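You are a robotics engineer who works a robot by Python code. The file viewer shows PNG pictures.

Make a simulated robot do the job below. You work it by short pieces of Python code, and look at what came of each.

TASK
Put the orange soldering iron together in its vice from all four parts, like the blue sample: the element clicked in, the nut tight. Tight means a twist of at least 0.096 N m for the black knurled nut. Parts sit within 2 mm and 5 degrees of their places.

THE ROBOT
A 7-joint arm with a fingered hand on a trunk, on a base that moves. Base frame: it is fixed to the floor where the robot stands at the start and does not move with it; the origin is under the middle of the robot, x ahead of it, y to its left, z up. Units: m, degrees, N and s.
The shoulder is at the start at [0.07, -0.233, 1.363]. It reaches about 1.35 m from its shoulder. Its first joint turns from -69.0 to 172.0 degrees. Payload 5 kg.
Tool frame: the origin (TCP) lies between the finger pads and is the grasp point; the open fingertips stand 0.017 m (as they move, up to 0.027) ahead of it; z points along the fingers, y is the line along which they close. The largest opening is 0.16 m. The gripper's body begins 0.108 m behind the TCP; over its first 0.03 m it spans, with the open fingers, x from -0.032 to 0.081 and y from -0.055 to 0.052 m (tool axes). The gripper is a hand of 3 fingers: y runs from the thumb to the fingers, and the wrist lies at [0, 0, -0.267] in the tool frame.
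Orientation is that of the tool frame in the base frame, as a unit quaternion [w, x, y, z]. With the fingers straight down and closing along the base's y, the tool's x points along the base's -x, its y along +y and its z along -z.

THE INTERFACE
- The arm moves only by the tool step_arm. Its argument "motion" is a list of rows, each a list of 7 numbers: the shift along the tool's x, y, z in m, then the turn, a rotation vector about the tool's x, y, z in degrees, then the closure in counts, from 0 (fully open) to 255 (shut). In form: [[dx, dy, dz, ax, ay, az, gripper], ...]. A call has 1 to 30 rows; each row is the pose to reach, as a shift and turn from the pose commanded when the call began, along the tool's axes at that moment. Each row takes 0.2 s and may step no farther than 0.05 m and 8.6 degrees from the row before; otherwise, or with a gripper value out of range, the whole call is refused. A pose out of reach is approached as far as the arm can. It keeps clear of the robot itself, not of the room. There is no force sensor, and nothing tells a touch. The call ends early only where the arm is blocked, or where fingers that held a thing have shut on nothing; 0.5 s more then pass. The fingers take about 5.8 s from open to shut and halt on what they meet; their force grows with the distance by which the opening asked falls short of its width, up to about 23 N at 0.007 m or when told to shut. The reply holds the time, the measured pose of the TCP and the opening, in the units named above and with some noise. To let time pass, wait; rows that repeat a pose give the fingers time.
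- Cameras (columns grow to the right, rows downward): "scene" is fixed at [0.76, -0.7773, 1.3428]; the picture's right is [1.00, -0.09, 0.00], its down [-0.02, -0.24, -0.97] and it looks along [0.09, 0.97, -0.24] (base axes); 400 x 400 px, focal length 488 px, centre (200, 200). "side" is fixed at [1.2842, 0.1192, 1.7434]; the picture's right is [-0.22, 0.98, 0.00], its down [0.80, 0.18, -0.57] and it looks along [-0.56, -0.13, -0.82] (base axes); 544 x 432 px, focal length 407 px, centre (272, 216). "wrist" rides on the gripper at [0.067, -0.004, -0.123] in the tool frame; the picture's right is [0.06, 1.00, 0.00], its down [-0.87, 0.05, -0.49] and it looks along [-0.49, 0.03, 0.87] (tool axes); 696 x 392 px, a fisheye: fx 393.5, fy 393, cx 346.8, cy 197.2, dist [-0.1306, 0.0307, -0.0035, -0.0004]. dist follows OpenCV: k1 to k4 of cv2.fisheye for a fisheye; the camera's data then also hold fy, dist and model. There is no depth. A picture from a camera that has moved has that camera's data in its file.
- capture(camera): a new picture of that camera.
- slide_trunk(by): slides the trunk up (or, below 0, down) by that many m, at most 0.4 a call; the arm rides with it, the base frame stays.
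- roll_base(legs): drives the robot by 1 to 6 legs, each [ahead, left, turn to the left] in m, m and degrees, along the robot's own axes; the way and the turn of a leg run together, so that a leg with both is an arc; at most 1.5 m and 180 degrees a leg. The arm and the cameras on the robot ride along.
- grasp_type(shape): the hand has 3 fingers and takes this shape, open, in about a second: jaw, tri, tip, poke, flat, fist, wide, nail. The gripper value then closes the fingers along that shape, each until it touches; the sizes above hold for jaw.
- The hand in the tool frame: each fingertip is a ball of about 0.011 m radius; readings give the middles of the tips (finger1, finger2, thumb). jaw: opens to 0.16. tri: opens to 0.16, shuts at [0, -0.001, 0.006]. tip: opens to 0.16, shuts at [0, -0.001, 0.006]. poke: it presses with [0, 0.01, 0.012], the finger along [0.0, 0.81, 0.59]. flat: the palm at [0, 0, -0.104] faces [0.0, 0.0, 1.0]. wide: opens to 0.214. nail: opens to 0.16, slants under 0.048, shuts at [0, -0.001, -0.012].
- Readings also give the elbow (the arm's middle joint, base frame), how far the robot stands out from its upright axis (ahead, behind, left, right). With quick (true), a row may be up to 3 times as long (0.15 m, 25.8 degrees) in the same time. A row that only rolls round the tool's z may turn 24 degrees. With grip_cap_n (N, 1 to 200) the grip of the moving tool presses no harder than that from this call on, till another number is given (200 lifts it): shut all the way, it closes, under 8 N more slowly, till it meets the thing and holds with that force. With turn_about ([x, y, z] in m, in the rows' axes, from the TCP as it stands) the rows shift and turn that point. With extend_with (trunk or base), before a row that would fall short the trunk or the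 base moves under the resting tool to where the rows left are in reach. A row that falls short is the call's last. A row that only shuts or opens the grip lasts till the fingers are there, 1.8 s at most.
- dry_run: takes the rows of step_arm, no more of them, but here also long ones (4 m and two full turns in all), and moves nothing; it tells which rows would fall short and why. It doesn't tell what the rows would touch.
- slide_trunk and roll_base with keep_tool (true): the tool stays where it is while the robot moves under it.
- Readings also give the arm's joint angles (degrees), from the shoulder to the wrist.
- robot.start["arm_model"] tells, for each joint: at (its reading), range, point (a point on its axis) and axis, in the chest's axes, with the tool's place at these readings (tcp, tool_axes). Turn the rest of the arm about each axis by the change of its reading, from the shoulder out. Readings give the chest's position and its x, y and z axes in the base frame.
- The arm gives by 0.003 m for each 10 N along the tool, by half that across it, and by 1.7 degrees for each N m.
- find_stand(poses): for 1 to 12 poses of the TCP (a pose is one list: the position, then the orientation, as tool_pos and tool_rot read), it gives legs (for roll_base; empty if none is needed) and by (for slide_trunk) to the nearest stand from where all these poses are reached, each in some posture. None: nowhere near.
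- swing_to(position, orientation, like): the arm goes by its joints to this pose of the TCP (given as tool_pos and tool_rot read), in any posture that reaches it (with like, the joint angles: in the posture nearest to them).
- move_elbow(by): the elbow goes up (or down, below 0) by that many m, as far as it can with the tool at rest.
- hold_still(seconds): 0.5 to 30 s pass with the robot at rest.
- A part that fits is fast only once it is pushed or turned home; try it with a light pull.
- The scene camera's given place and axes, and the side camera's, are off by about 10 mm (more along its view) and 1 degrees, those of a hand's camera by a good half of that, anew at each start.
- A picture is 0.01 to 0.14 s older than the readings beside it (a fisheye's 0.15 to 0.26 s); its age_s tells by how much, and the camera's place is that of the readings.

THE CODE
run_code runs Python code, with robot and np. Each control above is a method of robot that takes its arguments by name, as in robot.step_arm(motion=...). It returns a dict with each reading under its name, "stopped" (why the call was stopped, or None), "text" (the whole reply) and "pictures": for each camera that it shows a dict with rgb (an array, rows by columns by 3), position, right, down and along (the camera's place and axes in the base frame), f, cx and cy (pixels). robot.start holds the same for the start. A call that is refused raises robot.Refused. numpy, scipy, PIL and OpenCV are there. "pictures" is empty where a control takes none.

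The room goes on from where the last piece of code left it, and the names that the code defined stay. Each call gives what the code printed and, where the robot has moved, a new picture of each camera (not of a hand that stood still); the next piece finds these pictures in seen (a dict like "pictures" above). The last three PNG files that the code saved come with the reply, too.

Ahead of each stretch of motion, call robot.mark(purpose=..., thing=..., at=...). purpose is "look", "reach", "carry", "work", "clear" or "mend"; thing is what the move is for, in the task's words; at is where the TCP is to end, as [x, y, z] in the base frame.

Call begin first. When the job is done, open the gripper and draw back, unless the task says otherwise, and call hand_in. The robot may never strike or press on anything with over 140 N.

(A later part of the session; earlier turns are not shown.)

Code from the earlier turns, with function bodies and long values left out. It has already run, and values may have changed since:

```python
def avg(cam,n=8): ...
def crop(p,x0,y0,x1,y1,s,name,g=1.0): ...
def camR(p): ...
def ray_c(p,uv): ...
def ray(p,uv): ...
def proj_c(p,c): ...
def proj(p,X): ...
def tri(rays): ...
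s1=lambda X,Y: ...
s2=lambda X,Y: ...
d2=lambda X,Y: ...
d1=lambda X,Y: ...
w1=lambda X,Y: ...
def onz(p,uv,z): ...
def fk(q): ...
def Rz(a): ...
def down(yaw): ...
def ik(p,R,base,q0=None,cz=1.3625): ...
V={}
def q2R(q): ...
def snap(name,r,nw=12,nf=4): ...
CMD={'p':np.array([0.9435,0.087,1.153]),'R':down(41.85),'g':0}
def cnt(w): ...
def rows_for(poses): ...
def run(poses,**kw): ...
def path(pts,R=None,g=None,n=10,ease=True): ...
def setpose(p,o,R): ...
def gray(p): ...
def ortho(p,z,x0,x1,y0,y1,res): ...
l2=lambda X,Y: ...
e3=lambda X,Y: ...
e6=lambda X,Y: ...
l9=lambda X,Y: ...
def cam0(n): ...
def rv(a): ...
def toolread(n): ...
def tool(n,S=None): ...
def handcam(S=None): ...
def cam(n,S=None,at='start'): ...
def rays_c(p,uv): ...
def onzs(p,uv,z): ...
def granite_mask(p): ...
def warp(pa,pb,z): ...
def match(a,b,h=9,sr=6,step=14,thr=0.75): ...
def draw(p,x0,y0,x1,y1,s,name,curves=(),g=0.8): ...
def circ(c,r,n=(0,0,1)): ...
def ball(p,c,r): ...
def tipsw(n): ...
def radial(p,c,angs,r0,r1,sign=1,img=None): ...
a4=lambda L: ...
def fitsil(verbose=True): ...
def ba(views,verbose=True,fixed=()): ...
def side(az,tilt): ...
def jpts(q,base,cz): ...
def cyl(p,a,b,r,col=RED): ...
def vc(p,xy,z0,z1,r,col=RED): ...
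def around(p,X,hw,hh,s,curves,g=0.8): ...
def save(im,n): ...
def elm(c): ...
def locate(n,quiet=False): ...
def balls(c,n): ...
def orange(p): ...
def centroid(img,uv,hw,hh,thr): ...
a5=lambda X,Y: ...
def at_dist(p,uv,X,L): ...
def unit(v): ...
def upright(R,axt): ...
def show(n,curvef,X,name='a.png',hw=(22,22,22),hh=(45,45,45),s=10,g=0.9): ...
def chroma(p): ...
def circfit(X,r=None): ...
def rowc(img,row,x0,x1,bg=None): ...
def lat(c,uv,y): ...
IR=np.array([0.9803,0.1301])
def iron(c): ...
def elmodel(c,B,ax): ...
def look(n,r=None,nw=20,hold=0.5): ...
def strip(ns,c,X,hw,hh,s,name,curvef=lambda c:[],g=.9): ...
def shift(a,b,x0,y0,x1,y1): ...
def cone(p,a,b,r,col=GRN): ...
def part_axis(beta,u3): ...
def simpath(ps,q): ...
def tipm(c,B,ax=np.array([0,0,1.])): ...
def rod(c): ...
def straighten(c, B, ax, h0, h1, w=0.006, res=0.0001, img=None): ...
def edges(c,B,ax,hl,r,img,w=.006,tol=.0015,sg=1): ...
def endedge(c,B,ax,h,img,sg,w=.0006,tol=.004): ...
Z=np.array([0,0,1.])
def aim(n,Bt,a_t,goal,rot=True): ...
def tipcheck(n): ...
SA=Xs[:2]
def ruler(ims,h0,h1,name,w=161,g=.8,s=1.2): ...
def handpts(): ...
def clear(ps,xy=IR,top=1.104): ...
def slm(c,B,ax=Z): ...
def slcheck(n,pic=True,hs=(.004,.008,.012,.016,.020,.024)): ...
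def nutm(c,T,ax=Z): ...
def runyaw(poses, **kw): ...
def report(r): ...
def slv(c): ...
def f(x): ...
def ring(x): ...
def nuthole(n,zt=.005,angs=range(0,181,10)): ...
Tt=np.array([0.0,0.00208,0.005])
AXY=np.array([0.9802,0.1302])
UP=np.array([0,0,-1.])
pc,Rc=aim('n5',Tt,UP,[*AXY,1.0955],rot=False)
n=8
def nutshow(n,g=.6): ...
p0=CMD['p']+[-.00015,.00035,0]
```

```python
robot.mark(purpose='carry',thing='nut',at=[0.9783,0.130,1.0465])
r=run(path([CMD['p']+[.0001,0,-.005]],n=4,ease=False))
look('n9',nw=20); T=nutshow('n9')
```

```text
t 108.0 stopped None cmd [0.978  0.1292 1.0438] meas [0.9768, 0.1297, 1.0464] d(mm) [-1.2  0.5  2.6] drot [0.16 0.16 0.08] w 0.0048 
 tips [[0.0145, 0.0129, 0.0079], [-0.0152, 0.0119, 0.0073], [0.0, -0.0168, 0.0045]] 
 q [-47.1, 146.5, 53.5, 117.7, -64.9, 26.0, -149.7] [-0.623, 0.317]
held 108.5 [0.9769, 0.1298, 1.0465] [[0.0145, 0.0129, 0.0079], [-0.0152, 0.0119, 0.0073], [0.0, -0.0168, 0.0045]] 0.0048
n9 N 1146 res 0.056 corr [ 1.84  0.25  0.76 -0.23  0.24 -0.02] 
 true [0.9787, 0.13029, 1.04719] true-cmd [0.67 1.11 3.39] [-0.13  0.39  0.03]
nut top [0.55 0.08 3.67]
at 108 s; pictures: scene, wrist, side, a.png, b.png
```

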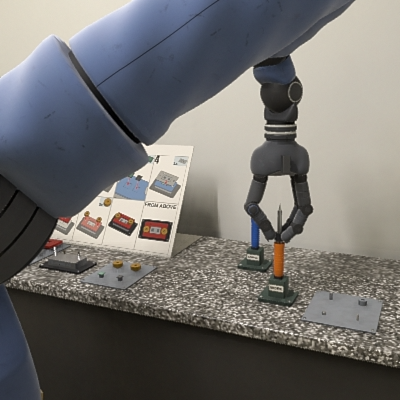

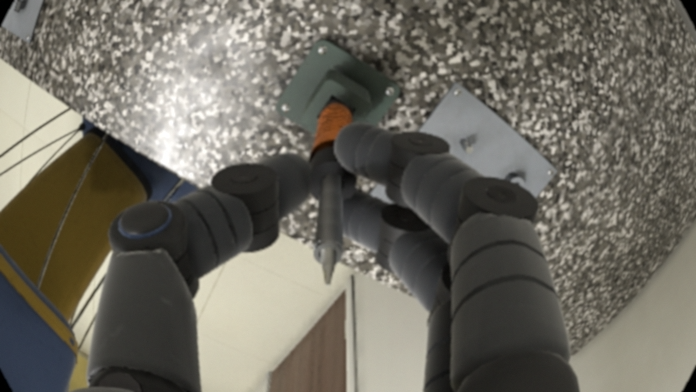

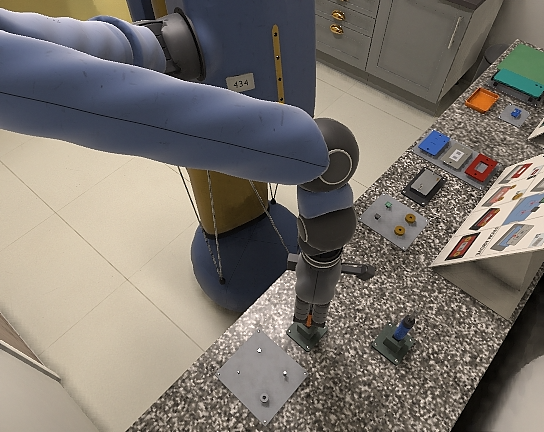

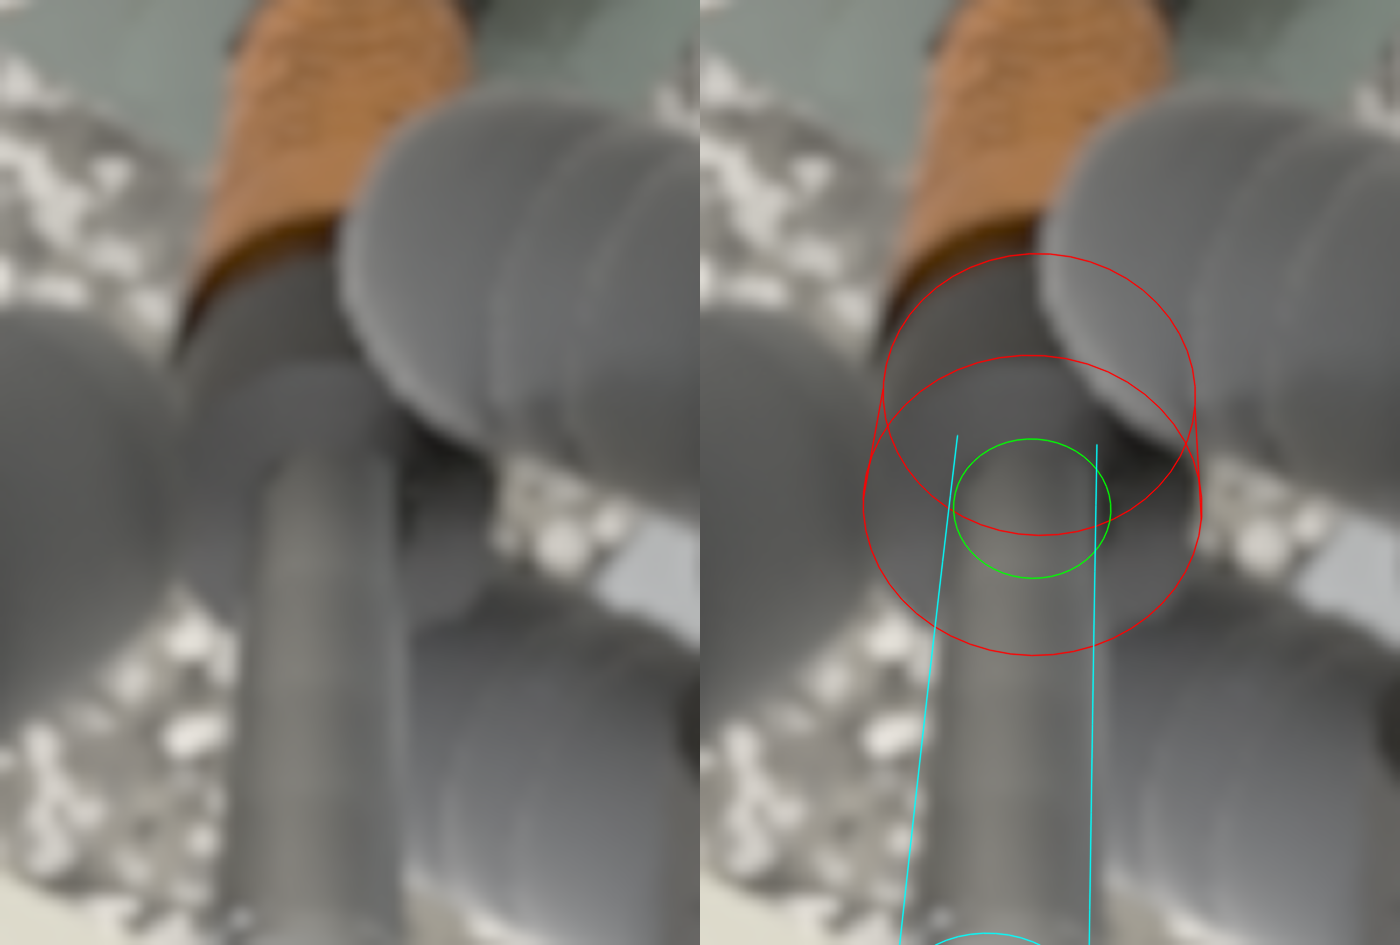

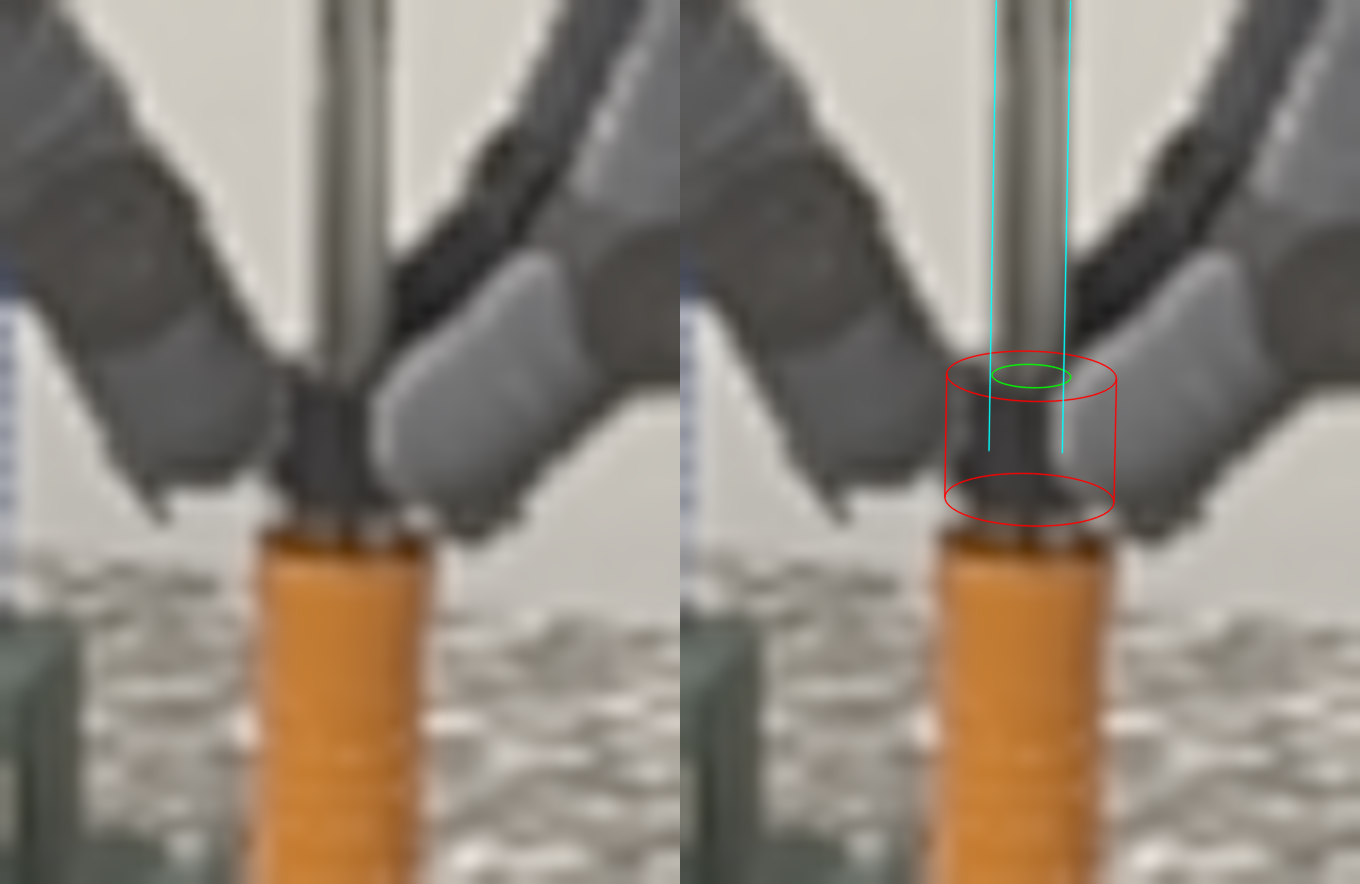

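```python
AB=np.array([0.0003,0.0032,0.0])
def twist(angs,dz=0.,g=None,**kw):
    g=CMD['g'] if g is None else g; n=len(angs)
    rows=[[0.,0.,float(dz*a/angs[-1]),0.,0.,float(a),float(g)] for a in angs]
    r=robot.step_arm(motion=rows,turn_about=AB.tolist(),**kw)
    c=CMD['p']+CMD['R']@(AB+[0,0,dz]); R=CMD['R']@Rz(angs[-1]); CMD.update(p=c-R@AB,R=R,g=g); report(r); return r
robot.mark(purpose='work',thing='nut',at=[0.978,0.128,1.046])
angs=np.cumsum([8,16]+[20]*13+[16,8,4]); print(angs[-1])
try: r=twist(angs,0.001)
except robot.Refused as e:
    print('refused',e); r=twist(angs,0.)
look('n10',nw=30); T=nutshow('n10')
```

```text
312
t 112.4 stopped None cmd [0.9793 0.1269 1.0428] d(mm) [-0.9  0.4  2.9] drot [-0.    0.    0.06] w 0.0048 
 tips [[0.0145, 0.0129, 0.0079], [-0.0154, 0.0133, 0.0072], [0.0, -0.0168, 0.0045]] 
 q [-51.2, 144.1, 59.5, 117.4, -70.5, 24.3, 161.3] [10.0, -330.0]
held 112.9 [0.9786, 0.1274, 1.0457] [[0.0145, 0.0129, 0.0079], [-0.0154, 0.0133, 0.0072], [0.0, -0.0168, 0.0045]] 0.0049
n10 N 995 res 0.079 corr [ 1.06  1.15 -0.14 -0.19  0.   -0.04] 
 true [0.97932, 0.12825, 1.0453] true-cmd [0.01 1.36 2.5 ] [-0.08  0.23 -0.27]
nut top [ 0.5  -0.41  1.79]
at 113 s; pictures: scene, wrist, side, a.png, b.png
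```

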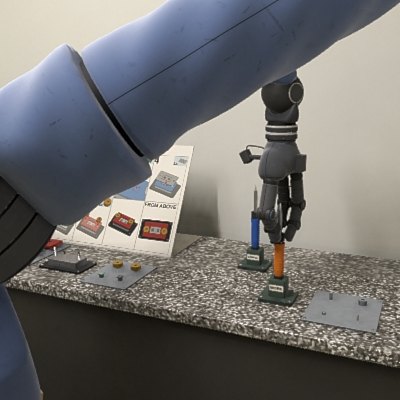

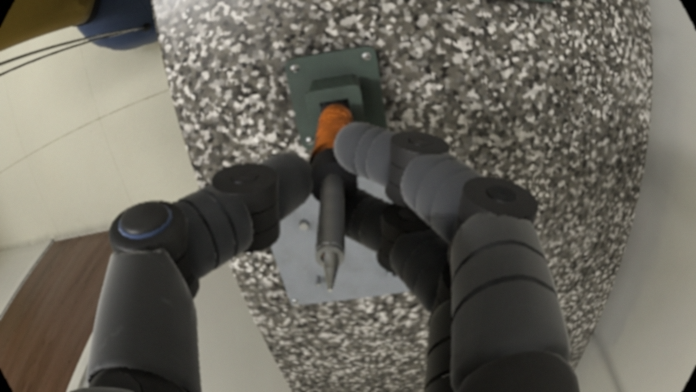

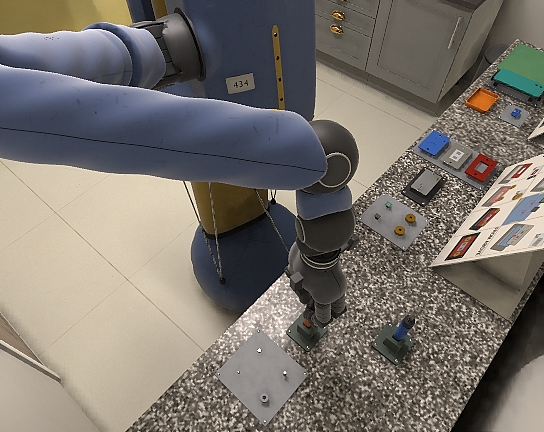

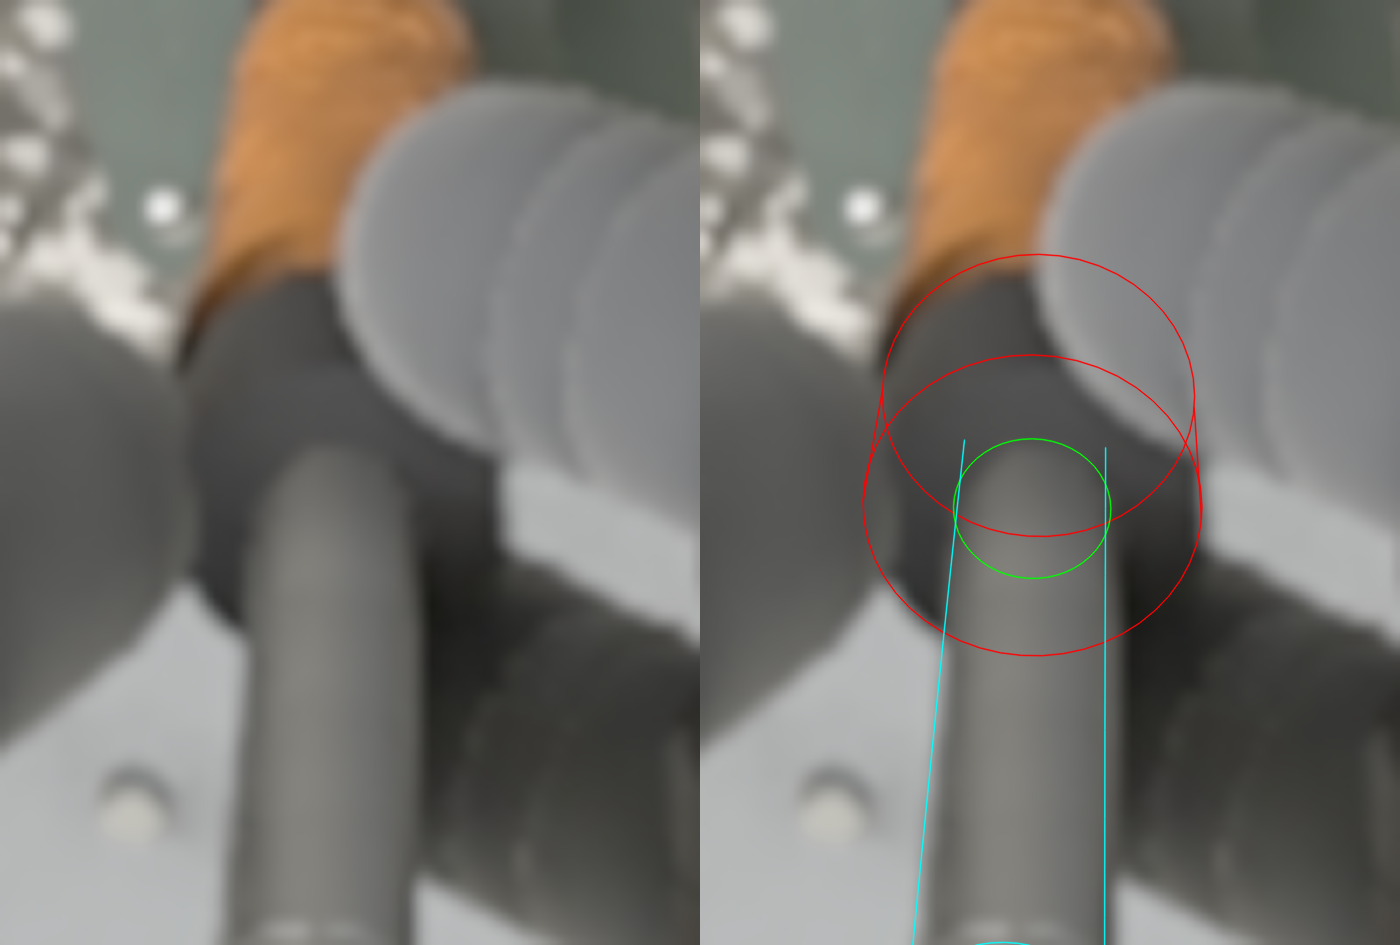

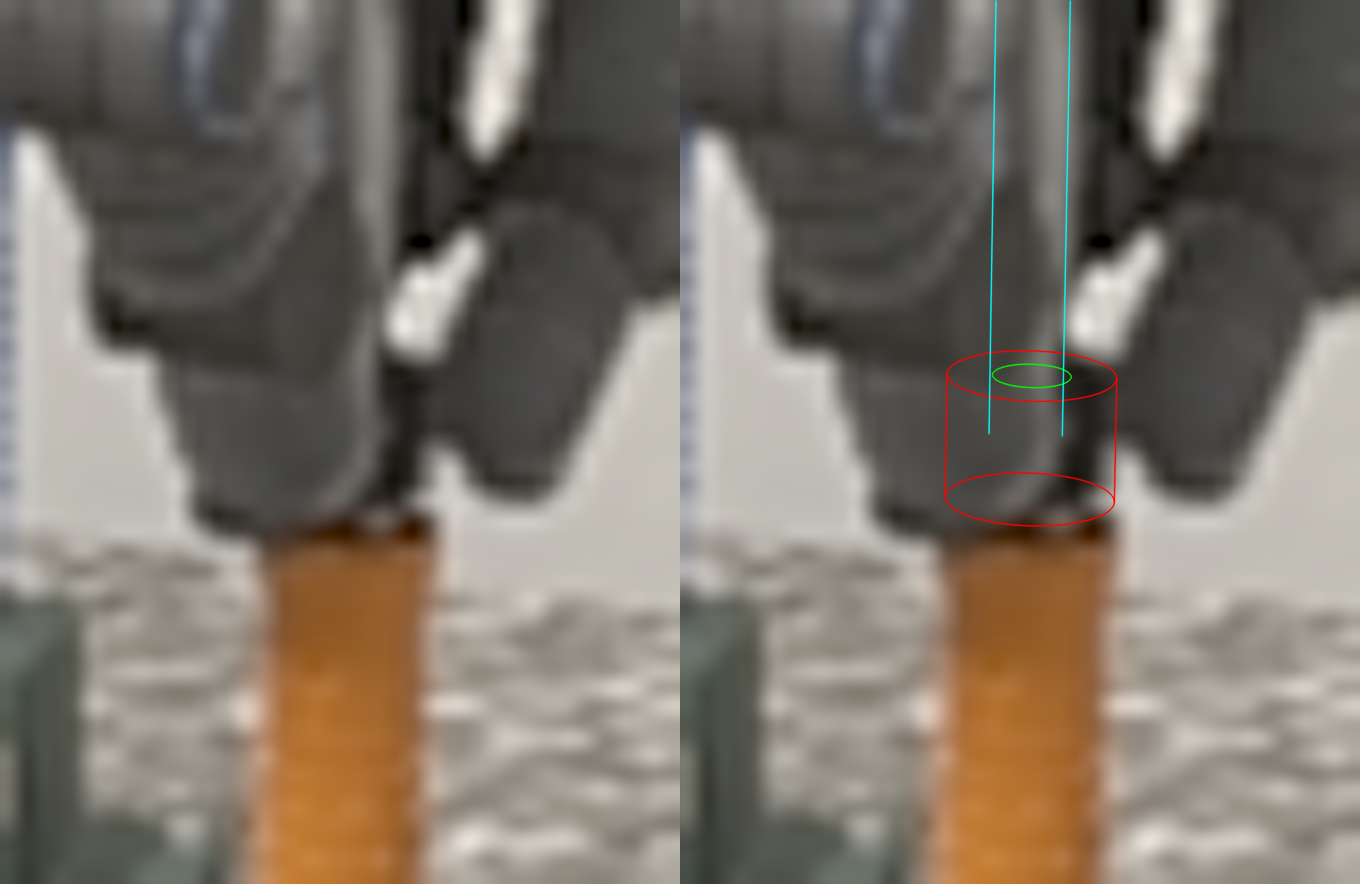

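```python
def unwind(total,dz):
    run([(CMD['p'],CMD['R'],cnt(.022))])
    st=np.array([12]+[23.5]*13+[10.]); return twist(-np.cumsum(st)*total/st.sum(),dz)
robot.mark(purpose='work',thing='nut',at=[0.978,0.130,1.043])
r=unwind(324,0.001)
look('n11',nw=30); T=nutshow('n11')
def nutrule(ns,name='b.png'):
    ims=[straighten(cam('scene',at=n),[*IR,1.03],Z,-.02,.03,.016)[0] for n in ns]+[straighten(cam('scene',at='n1'),[*SA,1.03],Z,-.02,.03,.016)[0],straighten(cam(ns[-1]),[*IR,1.03],Z,-.04,.01,.016)[0]]
    ruler([i[:500] for i in ims],1.015,1.06,name,321,g=.6,s=1)
    for n in ns:
        c=cam(n); print(n,'wrist: nut bottom edge',endedge(c,[*IR,1.0],Z,.008,chroma(c),-1,w=.001,tol=.008))
nutrule(['n8','n11'])
```

```text
t 114.3 stopped None cmd [0.9793 0.1269 1.0428] meas [0.978, 0.1284, 1.045] d(mm) [-1.3  1.5  2.2] drot [0.04 0.11 0.06] w 0.024 
 tips [[0.0157, 0.0223, 0.0061], [-0.0146, 0.0224, 0.0059], [0.0004, -0.0228, 0.0041]] 
 q [-51.2, 144.1, 59.5, 117.4, -70.5, 24.3, 161.3] [-0.623, 0.317]
t 118.0 stopped None cmd [0.9782 0.1285 1.0418] d(mm) [-2.6  0.5  0.9] drot [0.22 0.27 0.09] w 0.0238 
 tips [[0.0148, 0.021, 0.006], [-0.0146, 0.0224, 0.0059], [0.0004, -0.0228, 0.0041]] 
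 q [-46.6, 146.8, 52.4, 117.9, -63.8, 26.0, -161.5] [330.0, -10.0]
held 118.5 [0.9756, 0.1293, 1.0428] [[0.0148, 0.021, 0.006], [-0.0146, 0.0224, 0.0059], [0.0004, -0.0228, 0.0041]] 0.0238
n11 N 1099 res 0.053 corr [ 2.08  1.08  0.26 -0.25  0.18 -0.16] 
 true [0.97835, 0.1299, 1.04317] true-cmd [0.18 1.38 1.38] [-0.21  0.39 -0.01]
nut top [ 0.15  0.11 -0.34]
n8 wrist: nut bottom edge 8.3
n11 wrist: nut bottom edge 3.15
at 119 s; pictures: scene, wrist, side, a.png, b.png
```

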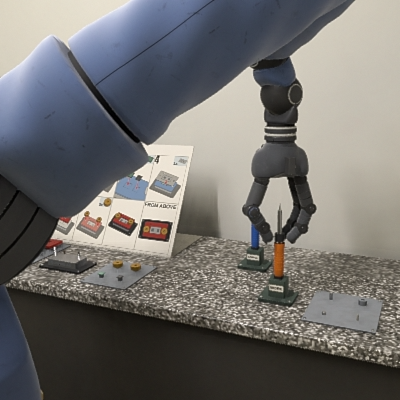

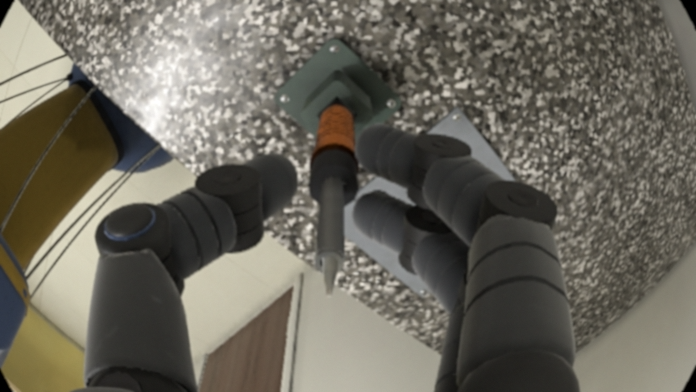

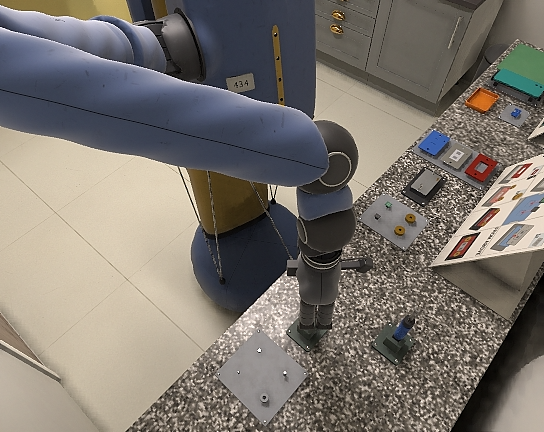

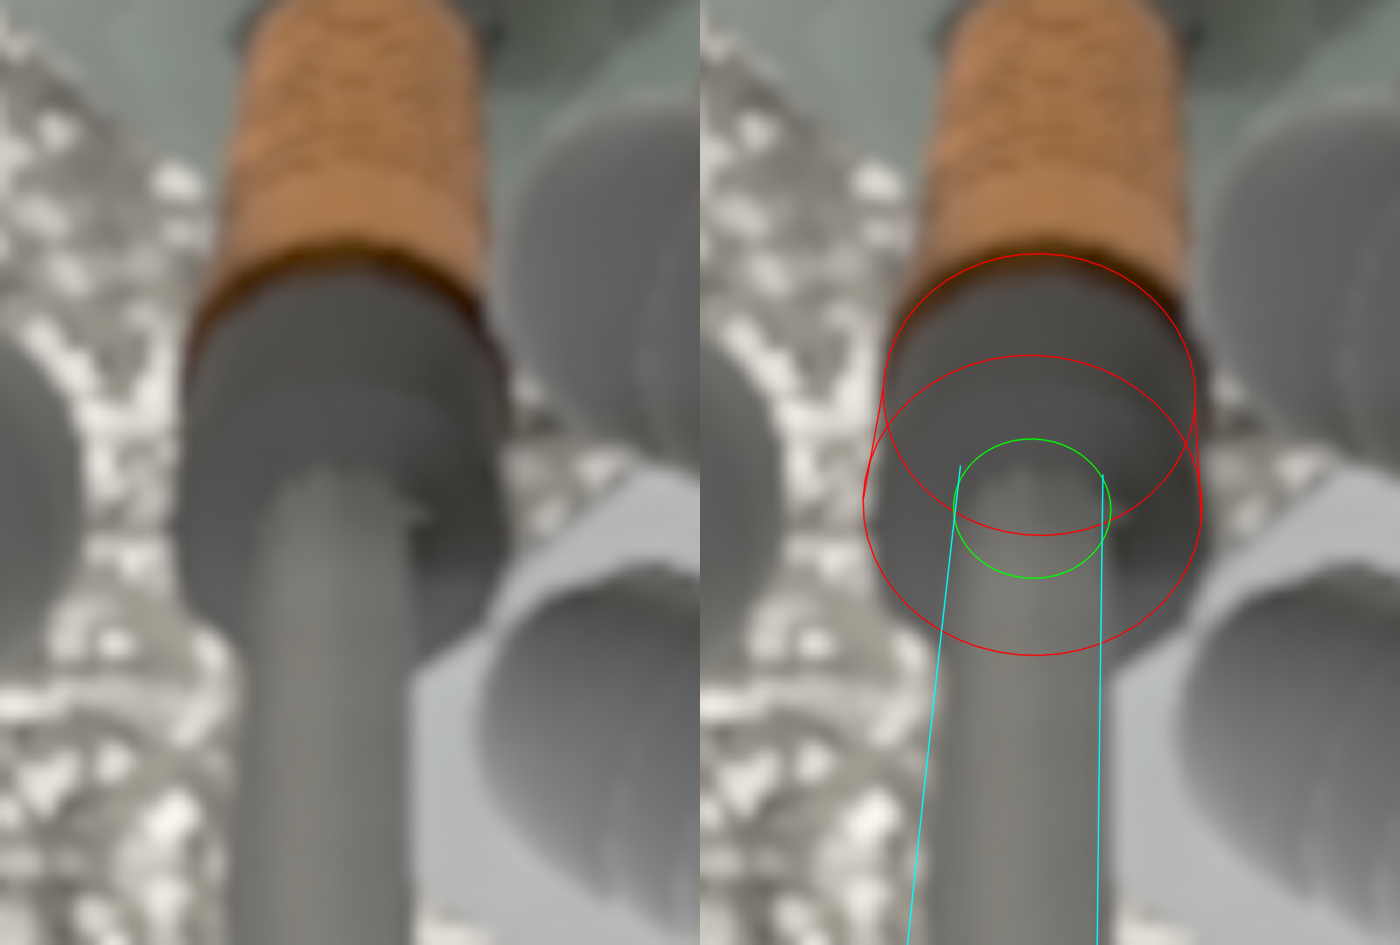

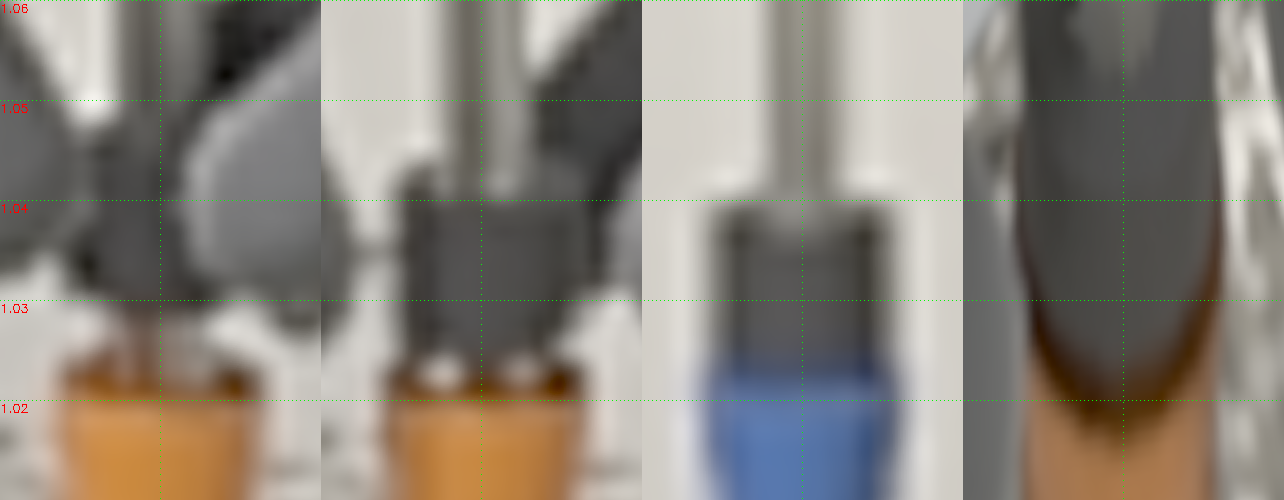

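```python
robot.mark(purpose='work',thing='nut',at=[0.979,0.128,1.042])
r=run([(CMD['p'],CMD['R'],255)],grip_cap_n=6)
angs=np.cumsum([8,16]+[22]*12+[18,12,6]); print(angs[-1])
r=twist(angs,0.0016)
look('n12',nw=30); T=nutshow('n12')
nutrule(['n10','n12'])
```

```text
t 120.0 stopped None cmd [0.9782 0.1285 1.0418] meas [0.9756, 0.1293, 1.0429] d(mm) [-2.6  0.8  1.1] drot [0.06 0.25 0.02] w 0.0085 
 tips [[0.015, 0.0139, 0.0068], [-0.015, 0.014, 0.0053], [-0.0003, -0.0171, 0.0055]] 
 q [-46.6, 146.8, 52.5, 117.8, -63.8, 26.0, -161.3] [-0.623, 0.317]
324
t 124.0 stopped None cmd [0.9793 0.1269 1.0402] d(mm) [-1.4  0.6  0.4] drot [-0.13  0.3   0.06] w 0.0102 
 tips [[0.0148, 0.0132, 0.006], [-0.0154, 0.0137, 0.0055], [0.0002, -0.016, 0.0041]] 
 q [-50.9, 144.4, 58.5, 117.5, -69.6, 24.4, 161.5] [10.0, -330.0]
held 124.5 [0.9779, 0.1275, 1.0407] [[0.0148, 0.0132, 0.006], [-0.0154, 0.0137, 0.0055], [0.0002, -0.016, 0.0041]] 0.0102
n12 N 1012 res 0.079 corr [ 0.89  0.56  0.82 -0.17 -0.05 -0.08] 
 true [0.97872, 0.1279, 1.04166] true-cmd [-0.6   1.    1.46] [-0.23  0.36  0.12]
nut top [-0.12 -0.77 -1.86]
n10 wrist: nut bottom edge 5.4
n12 wrist: nut bottom edge 4.9
at 124 s; pictures: scene, wrist, side, a.png, b.png
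```

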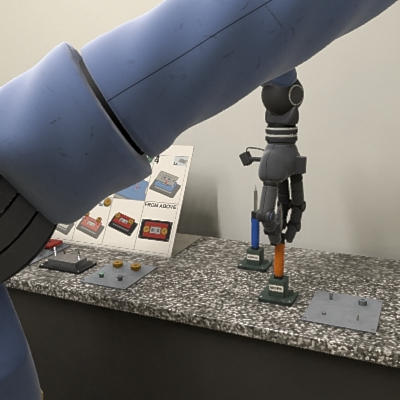

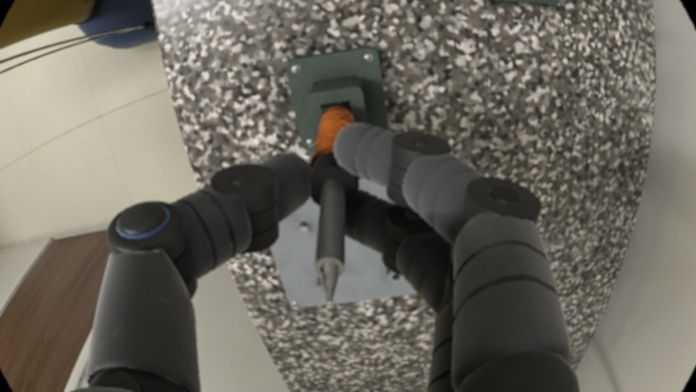

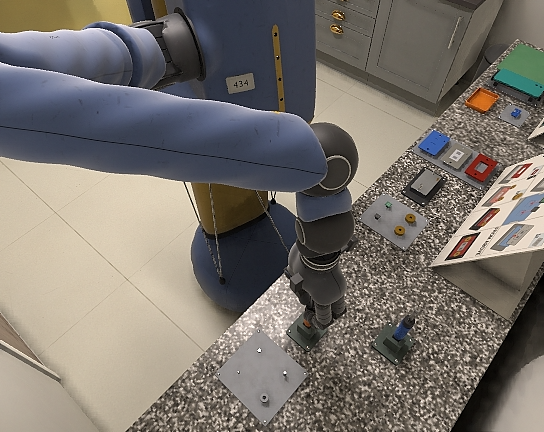

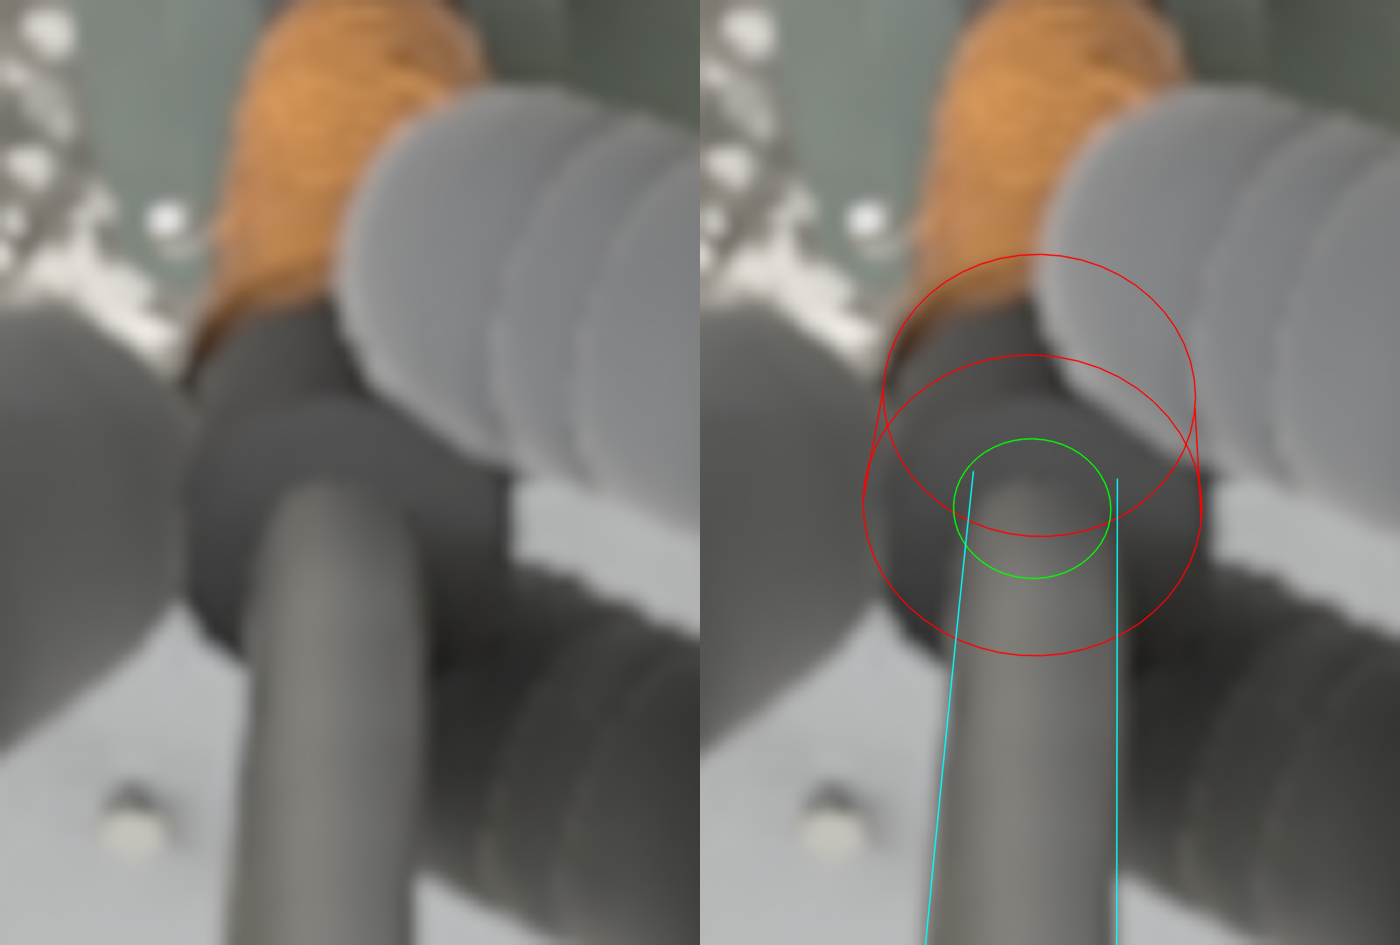

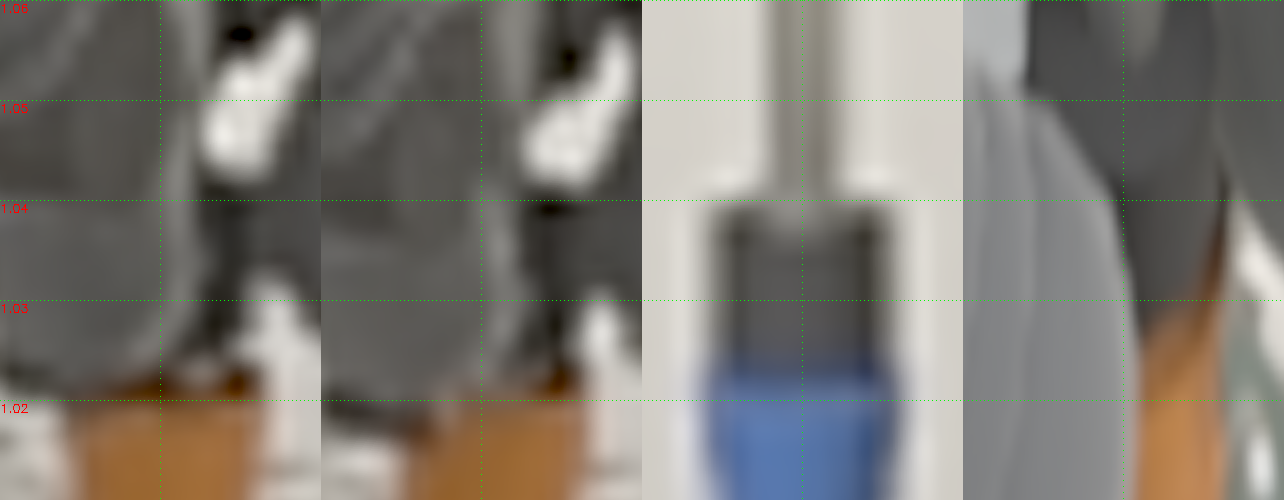

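```python
r=run([(CMD['p'],CMD['R'],cnt(.022))])
look('n13',nw=40)
cw=cam('n13'); save(np.hstack([draw(cw,285,110,385,245,7,None,cv,.55) for cv in ([],nutm(cw,[*IR,1.0385])+slv(cw)+iron(cw)[2:])]),'a.png')
nutrule(['n11','n13'])
for n in ('n1','n9','n10','n11','n12','n13'): print(n,shift(chroma(V['el1']['scene']),chroma(V[n]['scene']),270,262,287,282).round(2))
```

```text
t 125.8 stopped None cmd [0.9793 0.1269 1.0402] meas [0.9779, 0.1275, 1.0409] d(mm) [-1.4  0.6  0.7] drot [-0.05  0.51  0.16] w 0.0223 
 tips [[0.0146, 0.0204, 0.0061], [-0.0155, 0.0212, 0.0059], [0.0003, -0.0231, 0.0052]] 
 q [-50.9, 144.4, 58.5, 117.5, -69.6, 24.4, 161.3] [-0.623, 0.317]
held 126.3 [0.9779, 0.1275, 1.0409] [[0.0146, 0.0204, 0.0061], [-0.0155, 0.0212, 0.0059], [0.0003, -0.0231, 0.0052]] 0.0225
n13 N 998 res 0.077 corr [ 0.91  0.54  0.9  -0.17 -0.06 -0.05] 
 true [0.97875, 0.12788, 1.04194] true-cmd [-0.57  0.99  1.75] [-0.23  0.35  0.15]
n11 wrist: nut bottom edge 3.15
n13 wrist: nut bottom edge 1.5
n1 [-0.1   0.01]
n9 [-0.03  0.11]
n10 [0.05 0.04]
n11 [ 0.11 -0.02]
n12 [ 0.19 -0.08]
n13 [-0.03  0.06]
at 126 s; pictures: scene, wrist, side, a.png, b.png
```

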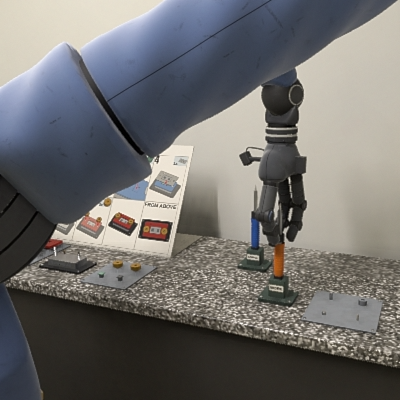

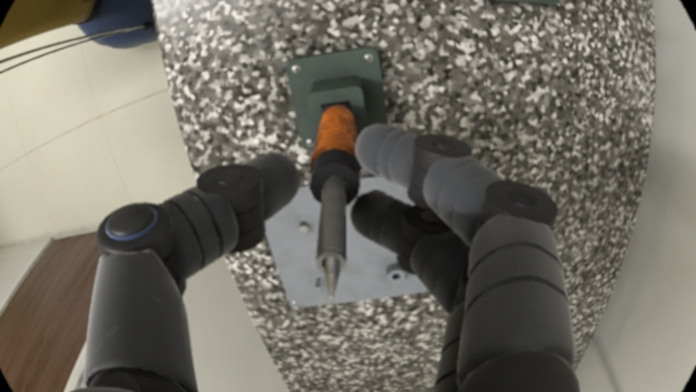

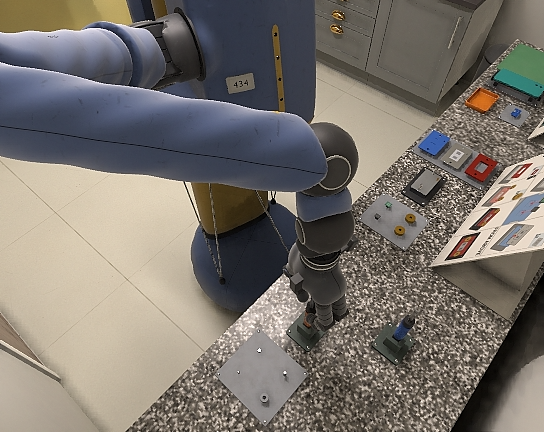

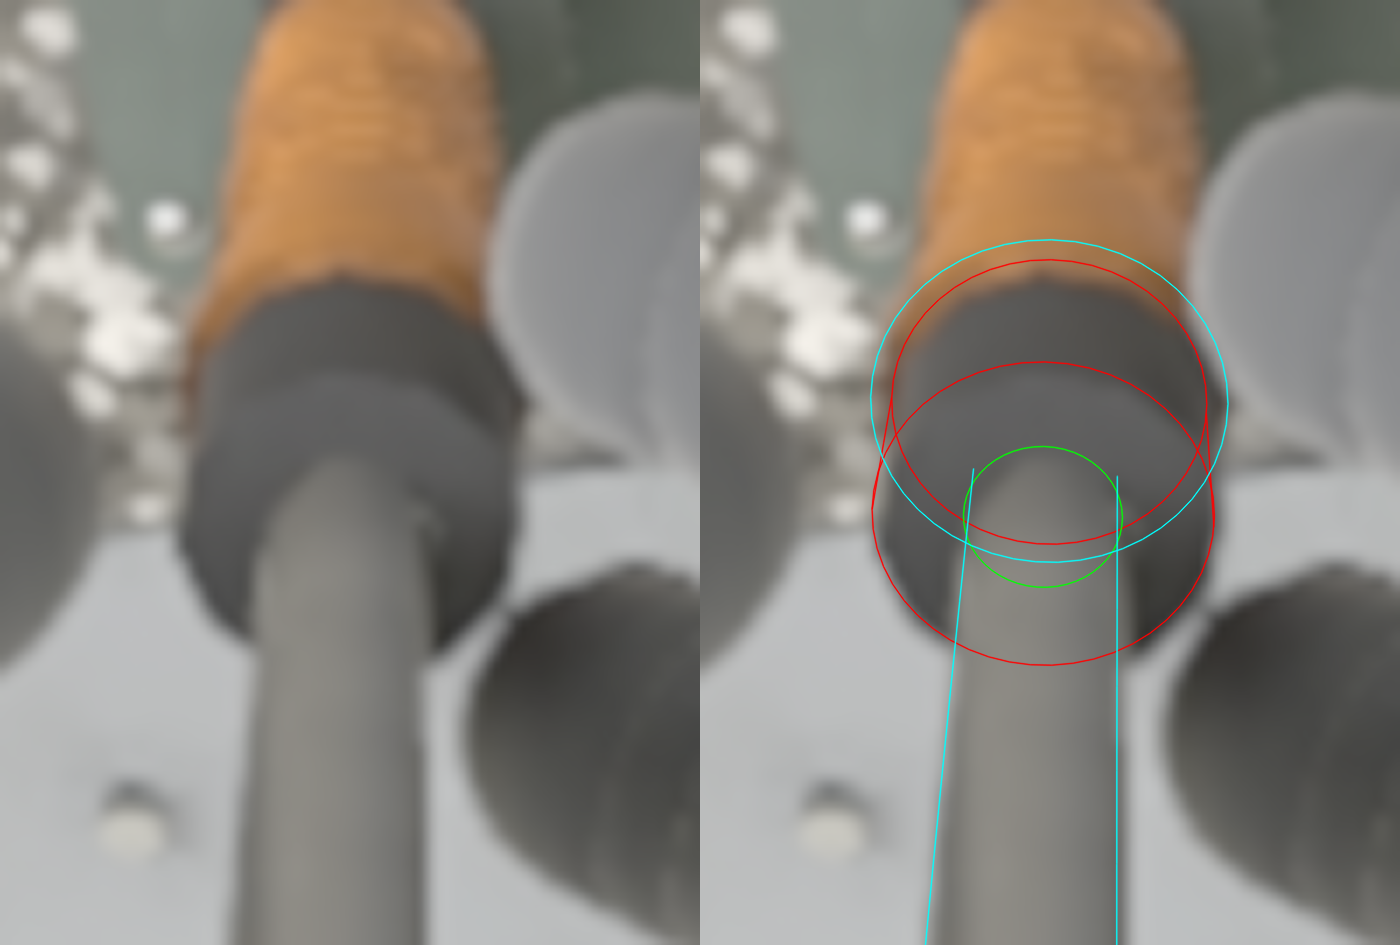

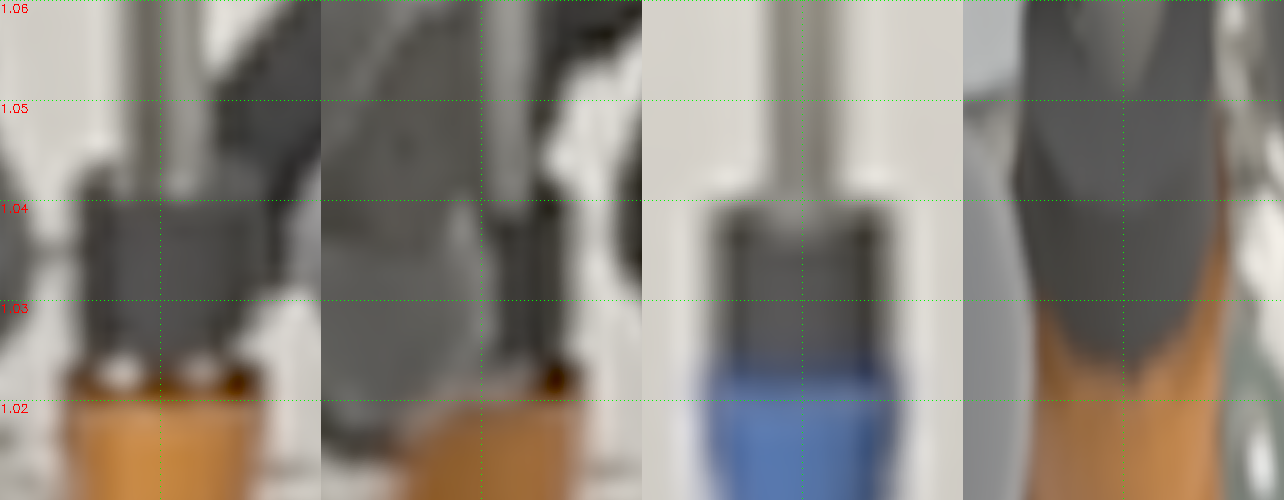

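```python
robot.mark(purpose='work',thing='nut',at=[0.978,0.130,1.042])
st=np.array([12]+[23.5]*13+[10.]); r=twist(-np.cumsum(st)*324/st.sum(),0.)
look('n14',nw=30)
r=run([(CMD['p'],CMD['R'],255)],grip_cap_n=6)
angs=np.cumsum([8,16]+[22]*12+[12,6]); print(angs[-1])
r=twist(angs,0.0014)
look('n15',nw=40)
r=twist(np.array([5.,10,14]),0.)
look('n16',nw=40)
save(np.hstack([draw(cam(n),300,135,370,215,8,None,[],.55) for n in ('n14','n15','n16')]),'a.png')
nutrule(['n11','n14','n16'])
```

```text
t 130.3 stopped None cmd [0.9782 0.1285 1.0402] d(mm) [-0.2  0.2  0. ] drot [-0.02  0.16  0.5 ] w 0.0225 
 tips [[0.0146, 0.0204, 0.0061], [-0.0155, 0.0212, 0.0059], [0.0003, -0.0231, 0.0052]] 
 q [-46.6, 146.9, 52.1, 118.0, -63.5, 25.9, -161.5] [330.0, -10.0]
held 130.8 [0.978, 0.1288, 1.0402] [[0.0146, 0.0204, 0.0061], [-0.0155, 0.0212, 0.0059], [0.0003, -0.0231, 0.0052]] 0.0225
n14 N 1095 res 0.053 corr [ 1.21  0.69  0.47 -0.2   0.11 -0.01] 
 true [0.97808, 0.12893, 1.04117] true-cmd [-0.08  0.41  0.97] [-0.25  0.38  0.18]
t 132.3 stopped None cmd [0.9782 0.1285 1.0402] meas [0.9779, 0.1289, 1.0401] d(mm) [-0.3  0.4 -0.1] drot [-0.11  0.23  0.18] w 0.0091 
 tips [[0.0148, 0.0158, 0.0063], [-0.0149, 0.015, 0.006], [-0.0004, -0.0149, 0.0051]] 
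 q [-46.6, 146.9, 52.1, 118.0, -63.5, 25.9, -161.4] [-0.623, 0.317]
306
t 136.2 stopped None cmd [0.9802 0.1264 1.0388] d(mm) [-1.3 -0.   0.3] drot [-0.   0.   0.1] w 0.0078 
 tips [[0.0148, 0.0158, 0.0063], [-0.0147, 0.0146, 0.0055], [-0.0004, -0.0149, 0.0051]] 
 q [-50.6, 144.6, 57.9, 117.7, -69.1, 24.0, 143.5] [30.0, -310.0]
held 136.7 [0.9786, 0.1264, 1.0395] [[0.0148, 0.0158, 0.0063], [-0.0147, 0.0146, 0.0055], [-0.0004, -0.0149, 0.0051]] 0.0078
n15 N 1067 res 0.066 corr [ 0.22  0.36  0.18 -0.19 -0.05 -0.05] 
 true [0.97873, 0.12697, 1.03987] true-cmd [-1.48  0.54  1.07] [-0.26  0.05  0.14]
t 137.7 stopped None cmd [0.9795 0.1268 1.0388] d(mm) [-2.6  0.9  0.5] drot [-0.14  0.29  0.3 ] w 0.0078 
 tips [[0.0148, 0.0158, 0.0063], [-0.0147, 0.0146, 0.0055], [-0.0004, -0.0149, 0.0051]] 
 q [-51.1, 144.5, 58.4, 117.5, -69.4, 24.2, 157.3] [10.0, -330.0]
held 138.2 [0.977, 0.1276, 1.0393] [[0.0148, 0.0158, 0.0063], [-0.0147, 0.0146, 0.0055], [-0.0004, -0.0149, 0.0051]] 0.0082
n16 N 1019 res 0.076 corr [ 1.15  0.87  0.4  -0.12  0.05 -0.12] 
 true [0.97846, 0.12796, 1.03942] true-cmd [-1.04  1.19  0.63] [-0.24  0.37  0.32]
n11 wrist: nut bottom edge 3.15
n14 wrist: nut bottom edge 0.8
n16 wrist: nut bottom edge 1.45
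at 138 s; pictures: scene, wrist, side, a.png, b.png
```

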